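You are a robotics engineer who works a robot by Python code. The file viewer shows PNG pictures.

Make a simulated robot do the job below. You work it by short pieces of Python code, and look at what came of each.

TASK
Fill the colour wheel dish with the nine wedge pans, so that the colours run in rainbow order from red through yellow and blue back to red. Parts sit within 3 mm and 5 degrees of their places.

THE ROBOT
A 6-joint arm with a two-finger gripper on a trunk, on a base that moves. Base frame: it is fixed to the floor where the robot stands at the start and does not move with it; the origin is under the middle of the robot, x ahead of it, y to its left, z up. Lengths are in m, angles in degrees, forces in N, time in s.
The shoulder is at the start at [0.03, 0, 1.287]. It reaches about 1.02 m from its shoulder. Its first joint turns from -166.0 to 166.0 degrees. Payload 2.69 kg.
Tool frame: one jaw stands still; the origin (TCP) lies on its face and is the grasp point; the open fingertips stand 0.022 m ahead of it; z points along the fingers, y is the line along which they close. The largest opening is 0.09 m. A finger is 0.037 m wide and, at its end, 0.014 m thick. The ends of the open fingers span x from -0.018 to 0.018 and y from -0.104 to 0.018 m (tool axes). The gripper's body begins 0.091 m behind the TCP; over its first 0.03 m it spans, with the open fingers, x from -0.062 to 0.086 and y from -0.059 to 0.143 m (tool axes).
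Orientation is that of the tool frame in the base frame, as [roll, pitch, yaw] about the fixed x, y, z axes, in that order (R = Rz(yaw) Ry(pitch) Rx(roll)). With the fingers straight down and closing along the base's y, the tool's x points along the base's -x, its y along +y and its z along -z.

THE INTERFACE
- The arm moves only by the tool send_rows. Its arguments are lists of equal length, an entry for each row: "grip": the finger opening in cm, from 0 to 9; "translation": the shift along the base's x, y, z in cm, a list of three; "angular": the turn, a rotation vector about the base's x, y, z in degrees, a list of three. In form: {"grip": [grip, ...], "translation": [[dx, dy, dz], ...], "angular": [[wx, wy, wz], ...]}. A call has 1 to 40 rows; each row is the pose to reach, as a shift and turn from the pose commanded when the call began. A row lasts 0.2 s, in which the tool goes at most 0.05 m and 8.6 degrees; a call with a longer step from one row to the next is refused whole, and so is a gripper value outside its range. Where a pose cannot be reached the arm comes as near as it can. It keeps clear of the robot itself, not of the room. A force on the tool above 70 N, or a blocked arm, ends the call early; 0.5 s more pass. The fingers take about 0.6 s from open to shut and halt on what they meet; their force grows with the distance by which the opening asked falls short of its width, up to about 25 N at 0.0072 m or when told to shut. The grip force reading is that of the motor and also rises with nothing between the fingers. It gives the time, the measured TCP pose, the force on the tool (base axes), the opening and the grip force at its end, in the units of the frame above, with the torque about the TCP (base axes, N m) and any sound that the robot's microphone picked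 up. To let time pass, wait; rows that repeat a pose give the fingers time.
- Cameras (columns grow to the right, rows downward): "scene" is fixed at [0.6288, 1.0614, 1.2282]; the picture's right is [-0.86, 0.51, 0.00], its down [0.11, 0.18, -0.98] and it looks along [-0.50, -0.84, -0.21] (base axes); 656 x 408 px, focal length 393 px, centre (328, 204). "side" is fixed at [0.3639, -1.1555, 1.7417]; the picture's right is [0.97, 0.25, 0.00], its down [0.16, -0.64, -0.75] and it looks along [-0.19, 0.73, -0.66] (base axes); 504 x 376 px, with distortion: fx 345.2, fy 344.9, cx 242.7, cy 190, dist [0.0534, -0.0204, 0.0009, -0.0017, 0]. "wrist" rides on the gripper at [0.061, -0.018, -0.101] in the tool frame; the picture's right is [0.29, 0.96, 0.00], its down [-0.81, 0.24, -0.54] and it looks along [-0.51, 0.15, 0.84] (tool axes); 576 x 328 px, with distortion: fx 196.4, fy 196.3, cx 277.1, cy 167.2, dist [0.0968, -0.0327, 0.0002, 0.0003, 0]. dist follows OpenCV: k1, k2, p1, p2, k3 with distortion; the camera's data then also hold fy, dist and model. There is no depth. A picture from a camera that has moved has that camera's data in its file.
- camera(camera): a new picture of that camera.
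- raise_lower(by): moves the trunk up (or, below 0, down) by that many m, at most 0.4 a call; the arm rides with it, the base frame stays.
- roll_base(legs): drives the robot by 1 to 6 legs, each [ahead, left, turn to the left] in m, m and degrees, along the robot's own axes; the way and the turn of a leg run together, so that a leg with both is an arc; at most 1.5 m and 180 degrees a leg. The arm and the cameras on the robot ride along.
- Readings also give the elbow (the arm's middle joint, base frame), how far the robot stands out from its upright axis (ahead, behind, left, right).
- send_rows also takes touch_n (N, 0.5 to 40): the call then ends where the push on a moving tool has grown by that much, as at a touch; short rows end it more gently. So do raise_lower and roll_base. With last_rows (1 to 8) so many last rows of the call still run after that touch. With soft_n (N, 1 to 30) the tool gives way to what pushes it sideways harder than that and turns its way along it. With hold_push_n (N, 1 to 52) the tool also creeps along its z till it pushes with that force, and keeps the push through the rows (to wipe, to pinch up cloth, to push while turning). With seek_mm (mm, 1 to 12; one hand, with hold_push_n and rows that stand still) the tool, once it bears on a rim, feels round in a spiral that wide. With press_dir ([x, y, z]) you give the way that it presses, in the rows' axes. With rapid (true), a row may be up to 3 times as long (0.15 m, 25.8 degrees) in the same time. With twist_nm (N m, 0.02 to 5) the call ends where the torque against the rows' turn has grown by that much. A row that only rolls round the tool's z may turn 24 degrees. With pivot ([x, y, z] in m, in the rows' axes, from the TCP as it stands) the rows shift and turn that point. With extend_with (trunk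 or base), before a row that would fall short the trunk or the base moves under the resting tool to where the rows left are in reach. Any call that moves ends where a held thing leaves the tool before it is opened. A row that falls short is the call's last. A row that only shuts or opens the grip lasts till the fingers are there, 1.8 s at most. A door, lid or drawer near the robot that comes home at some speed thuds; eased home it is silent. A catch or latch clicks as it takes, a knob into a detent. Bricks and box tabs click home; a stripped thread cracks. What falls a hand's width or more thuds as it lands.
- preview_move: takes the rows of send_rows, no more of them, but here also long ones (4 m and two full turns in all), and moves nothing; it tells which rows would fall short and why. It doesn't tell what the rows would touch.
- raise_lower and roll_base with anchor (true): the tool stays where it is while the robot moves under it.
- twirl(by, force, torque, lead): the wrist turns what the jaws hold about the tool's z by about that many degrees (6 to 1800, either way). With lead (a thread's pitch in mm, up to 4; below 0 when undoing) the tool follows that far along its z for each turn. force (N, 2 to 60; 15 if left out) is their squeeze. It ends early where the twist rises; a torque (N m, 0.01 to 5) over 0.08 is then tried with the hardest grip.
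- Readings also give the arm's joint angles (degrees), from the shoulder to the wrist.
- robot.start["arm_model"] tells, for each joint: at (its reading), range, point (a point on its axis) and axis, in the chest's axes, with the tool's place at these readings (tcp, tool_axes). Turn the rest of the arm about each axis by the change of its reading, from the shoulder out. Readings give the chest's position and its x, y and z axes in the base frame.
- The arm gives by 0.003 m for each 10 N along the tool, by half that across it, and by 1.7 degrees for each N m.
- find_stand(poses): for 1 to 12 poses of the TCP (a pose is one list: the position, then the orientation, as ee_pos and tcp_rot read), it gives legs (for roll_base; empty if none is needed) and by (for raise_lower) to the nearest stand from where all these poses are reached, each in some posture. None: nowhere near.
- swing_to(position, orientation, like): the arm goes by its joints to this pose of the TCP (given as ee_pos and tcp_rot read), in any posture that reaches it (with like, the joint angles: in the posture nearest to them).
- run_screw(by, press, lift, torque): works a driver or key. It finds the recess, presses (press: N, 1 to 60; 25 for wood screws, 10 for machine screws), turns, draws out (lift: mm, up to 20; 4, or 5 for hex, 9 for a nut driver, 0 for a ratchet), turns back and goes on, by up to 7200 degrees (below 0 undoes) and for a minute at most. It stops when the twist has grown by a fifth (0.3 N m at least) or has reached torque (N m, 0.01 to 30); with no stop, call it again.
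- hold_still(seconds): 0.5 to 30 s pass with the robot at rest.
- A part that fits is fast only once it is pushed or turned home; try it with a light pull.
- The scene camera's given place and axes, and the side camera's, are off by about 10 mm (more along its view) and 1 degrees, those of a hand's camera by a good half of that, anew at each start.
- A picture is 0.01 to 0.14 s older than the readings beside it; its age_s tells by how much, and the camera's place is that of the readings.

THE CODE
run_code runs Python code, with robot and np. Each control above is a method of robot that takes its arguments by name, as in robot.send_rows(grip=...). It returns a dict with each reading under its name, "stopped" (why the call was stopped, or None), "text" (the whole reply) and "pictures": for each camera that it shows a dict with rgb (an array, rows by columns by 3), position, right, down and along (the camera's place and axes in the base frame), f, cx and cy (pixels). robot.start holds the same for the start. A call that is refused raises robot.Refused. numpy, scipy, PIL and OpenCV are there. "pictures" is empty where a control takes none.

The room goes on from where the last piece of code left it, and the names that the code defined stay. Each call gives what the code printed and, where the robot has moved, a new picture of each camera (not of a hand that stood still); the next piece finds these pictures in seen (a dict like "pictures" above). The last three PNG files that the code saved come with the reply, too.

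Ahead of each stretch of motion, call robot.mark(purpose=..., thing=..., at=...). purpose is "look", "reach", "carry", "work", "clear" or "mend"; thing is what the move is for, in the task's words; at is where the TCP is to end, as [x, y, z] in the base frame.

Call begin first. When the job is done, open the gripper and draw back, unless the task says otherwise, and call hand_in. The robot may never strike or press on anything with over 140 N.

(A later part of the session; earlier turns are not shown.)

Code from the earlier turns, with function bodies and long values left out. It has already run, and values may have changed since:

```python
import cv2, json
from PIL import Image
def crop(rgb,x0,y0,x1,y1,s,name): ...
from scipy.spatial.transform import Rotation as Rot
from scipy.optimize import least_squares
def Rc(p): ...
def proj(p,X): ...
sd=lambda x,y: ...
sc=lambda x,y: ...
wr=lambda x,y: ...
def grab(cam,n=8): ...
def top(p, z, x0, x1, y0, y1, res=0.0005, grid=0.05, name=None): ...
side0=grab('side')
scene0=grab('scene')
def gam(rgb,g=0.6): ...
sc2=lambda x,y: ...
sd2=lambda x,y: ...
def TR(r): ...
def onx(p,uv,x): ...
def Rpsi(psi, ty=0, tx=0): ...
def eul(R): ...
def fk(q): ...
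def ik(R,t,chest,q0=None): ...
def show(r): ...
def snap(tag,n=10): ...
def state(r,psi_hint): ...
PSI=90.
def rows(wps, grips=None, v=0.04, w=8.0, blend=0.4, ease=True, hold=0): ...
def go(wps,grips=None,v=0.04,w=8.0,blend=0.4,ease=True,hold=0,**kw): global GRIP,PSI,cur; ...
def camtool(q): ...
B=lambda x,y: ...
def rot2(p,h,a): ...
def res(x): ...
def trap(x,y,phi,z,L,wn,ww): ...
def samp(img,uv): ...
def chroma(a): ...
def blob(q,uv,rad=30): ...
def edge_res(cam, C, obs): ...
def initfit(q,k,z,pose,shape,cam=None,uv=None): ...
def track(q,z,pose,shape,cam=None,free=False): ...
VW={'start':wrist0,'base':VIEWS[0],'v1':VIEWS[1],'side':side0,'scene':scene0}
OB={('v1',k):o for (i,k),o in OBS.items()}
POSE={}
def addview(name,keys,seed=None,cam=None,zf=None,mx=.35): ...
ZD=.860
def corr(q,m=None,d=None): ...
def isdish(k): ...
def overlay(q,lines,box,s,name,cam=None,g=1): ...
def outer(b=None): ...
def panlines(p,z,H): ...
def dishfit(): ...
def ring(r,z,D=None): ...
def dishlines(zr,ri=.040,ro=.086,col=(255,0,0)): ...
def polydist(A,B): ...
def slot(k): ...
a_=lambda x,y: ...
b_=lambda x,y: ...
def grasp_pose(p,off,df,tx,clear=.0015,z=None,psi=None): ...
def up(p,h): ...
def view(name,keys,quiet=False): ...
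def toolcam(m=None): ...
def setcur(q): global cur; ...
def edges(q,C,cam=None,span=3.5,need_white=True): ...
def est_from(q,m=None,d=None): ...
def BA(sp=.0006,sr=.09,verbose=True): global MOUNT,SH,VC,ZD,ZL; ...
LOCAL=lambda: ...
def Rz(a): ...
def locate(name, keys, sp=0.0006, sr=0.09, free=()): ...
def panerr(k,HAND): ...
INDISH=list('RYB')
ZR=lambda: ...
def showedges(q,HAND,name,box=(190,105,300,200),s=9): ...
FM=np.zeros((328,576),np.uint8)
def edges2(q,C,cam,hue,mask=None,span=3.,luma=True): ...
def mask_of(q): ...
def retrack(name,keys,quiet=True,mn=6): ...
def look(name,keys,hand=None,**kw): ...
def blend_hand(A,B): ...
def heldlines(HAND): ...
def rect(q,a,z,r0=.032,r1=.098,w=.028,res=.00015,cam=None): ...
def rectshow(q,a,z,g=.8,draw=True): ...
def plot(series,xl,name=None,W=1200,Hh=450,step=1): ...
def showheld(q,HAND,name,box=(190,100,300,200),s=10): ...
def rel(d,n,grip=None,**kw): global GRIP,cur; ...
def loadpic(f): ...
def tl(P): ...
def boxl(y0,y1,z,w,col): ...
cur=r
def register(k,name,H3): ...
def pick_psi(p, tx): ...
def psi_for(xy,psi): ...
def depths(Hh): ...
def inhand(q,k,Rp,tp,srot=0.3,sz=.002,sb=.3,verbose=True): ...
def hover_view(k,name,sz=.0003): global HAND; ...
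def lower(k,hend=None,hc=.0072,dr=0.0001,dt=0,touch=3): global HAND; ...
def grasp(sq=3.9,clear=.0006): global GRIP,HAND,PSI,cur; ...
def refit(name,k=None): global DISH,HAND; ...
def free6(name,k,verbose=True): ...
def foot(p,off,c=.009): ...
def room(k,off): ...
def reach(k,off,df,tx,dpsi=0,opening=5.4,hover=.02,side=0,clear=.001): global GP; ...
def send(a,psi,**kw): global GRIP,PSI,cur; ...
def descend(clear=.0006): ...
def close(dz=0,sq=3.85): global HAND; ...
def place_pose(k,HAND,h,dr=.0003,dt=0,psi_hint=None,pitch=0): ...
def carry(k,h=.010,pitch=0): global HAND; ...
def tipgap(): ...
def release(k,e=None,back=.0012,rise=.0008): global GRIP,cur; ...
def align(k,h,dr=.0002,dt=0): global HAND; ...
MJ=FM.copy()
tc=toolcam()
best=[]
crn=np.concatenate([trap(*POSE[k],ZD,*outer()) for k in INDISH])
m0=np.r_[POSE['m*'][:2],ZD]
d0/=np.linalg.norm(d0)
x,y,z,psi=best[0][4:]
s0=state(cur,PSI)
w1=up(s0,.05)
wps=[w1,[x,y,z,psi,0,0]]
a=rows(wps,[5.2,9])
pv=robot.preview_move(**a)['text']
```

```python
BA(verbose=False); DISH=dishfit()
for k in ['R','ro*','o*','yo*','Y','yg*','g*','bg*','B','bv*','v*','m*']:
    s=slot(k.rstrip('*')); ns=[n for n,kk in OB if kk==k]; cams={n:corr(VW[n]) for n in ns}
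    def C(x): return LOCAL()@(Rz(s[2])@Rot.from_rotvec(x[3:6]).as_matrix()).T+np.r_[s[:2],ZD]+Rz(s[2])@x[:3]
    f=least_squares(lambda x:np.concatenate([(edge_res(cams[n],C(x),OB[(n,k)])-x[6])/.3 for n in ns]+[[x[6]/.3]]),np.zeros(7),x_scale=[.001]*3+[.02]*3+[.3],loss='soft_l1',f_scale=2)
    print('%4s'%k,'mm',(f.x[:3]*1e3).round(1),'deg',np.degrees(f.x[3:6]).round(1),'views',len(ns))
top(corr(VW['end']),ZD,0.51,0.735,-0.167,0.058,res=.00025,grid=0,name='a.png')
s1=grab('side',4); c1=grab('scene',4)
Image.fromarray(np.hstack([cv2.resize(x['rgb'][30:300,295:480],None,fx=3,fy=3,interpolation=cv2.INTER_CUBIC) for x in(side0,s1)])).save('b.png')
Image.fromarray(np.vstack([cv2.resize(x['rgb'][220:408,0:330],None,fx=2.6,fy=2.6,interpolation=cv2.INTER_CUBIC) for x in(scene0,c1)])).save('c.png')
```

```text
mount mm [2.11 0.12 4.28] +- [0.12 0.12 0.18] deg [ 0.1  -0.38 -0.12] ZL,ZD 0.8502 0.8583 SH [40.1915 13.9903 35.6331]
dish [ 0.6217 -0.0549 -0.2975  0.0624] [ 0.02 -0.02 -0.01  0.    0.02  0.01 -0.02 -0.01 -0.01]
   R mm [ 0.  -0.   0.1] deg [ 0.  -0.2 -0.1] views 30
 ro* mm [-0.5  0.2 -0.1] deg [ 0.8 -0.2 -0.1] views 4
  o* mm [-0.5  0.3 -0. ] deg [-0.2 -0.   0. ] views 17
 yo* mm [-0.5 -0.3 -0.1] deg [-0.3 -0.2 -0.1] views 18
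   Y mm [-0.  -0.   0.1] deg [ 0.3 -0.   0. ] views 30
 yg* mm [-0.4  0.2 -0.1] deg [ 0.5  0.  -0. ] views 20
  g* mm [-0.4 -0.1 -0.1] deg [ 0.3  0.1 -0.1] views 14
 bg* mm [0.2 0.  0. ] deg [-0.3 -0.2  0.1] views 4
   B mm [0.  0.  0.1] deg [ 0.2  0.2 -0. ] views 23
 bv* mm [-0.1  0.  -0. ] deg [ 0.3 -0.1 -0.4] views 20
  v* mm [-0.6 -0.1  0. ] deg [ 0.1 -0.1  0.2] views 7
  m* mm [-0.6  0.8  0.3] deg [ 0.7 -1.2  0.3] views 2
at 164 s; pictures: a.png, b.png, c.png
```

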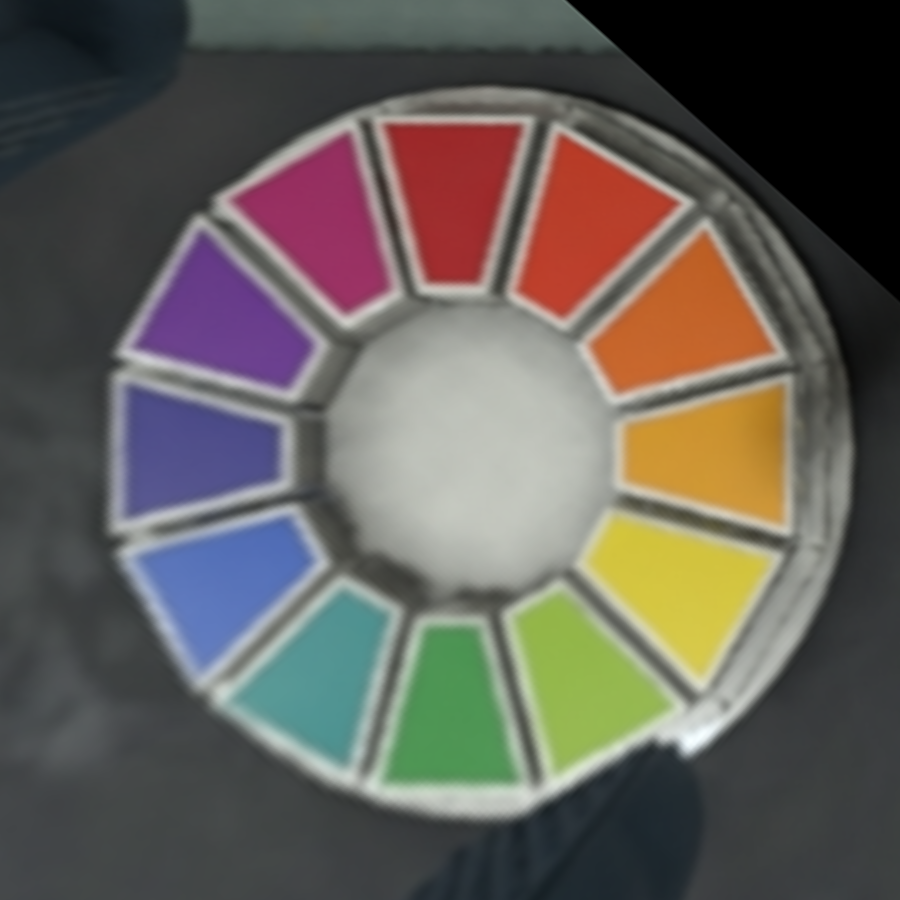

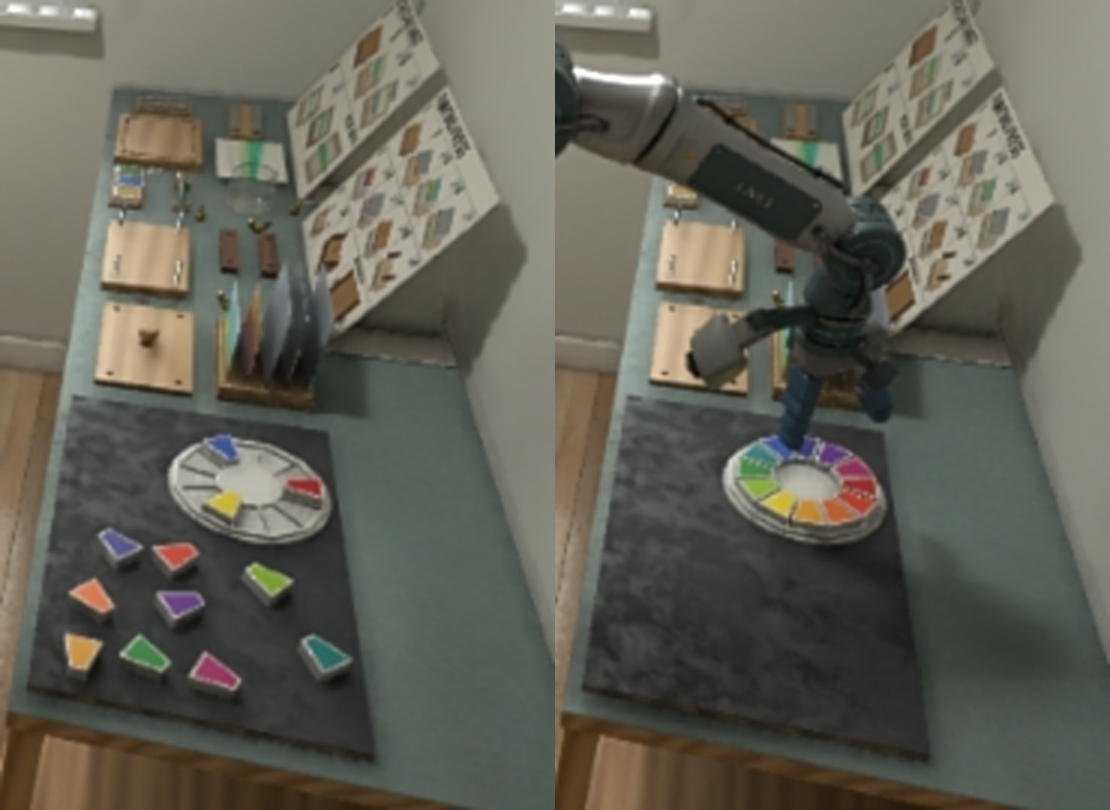

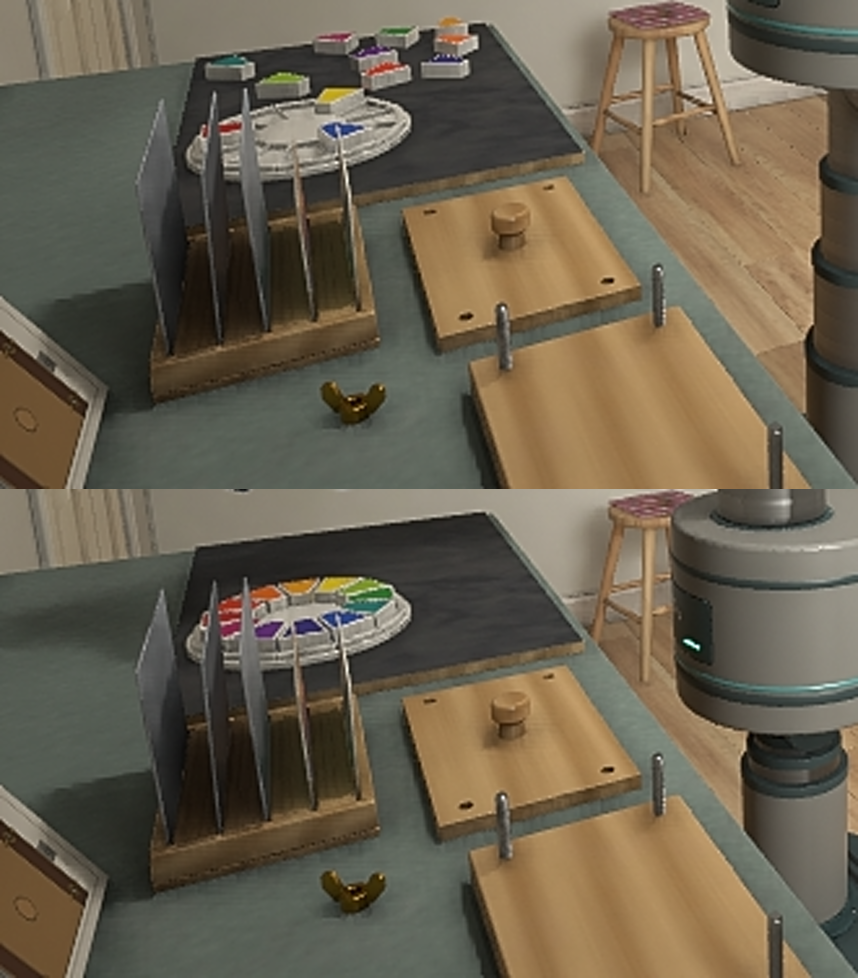

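Request:
hand_in()

```text
Handed in.
```

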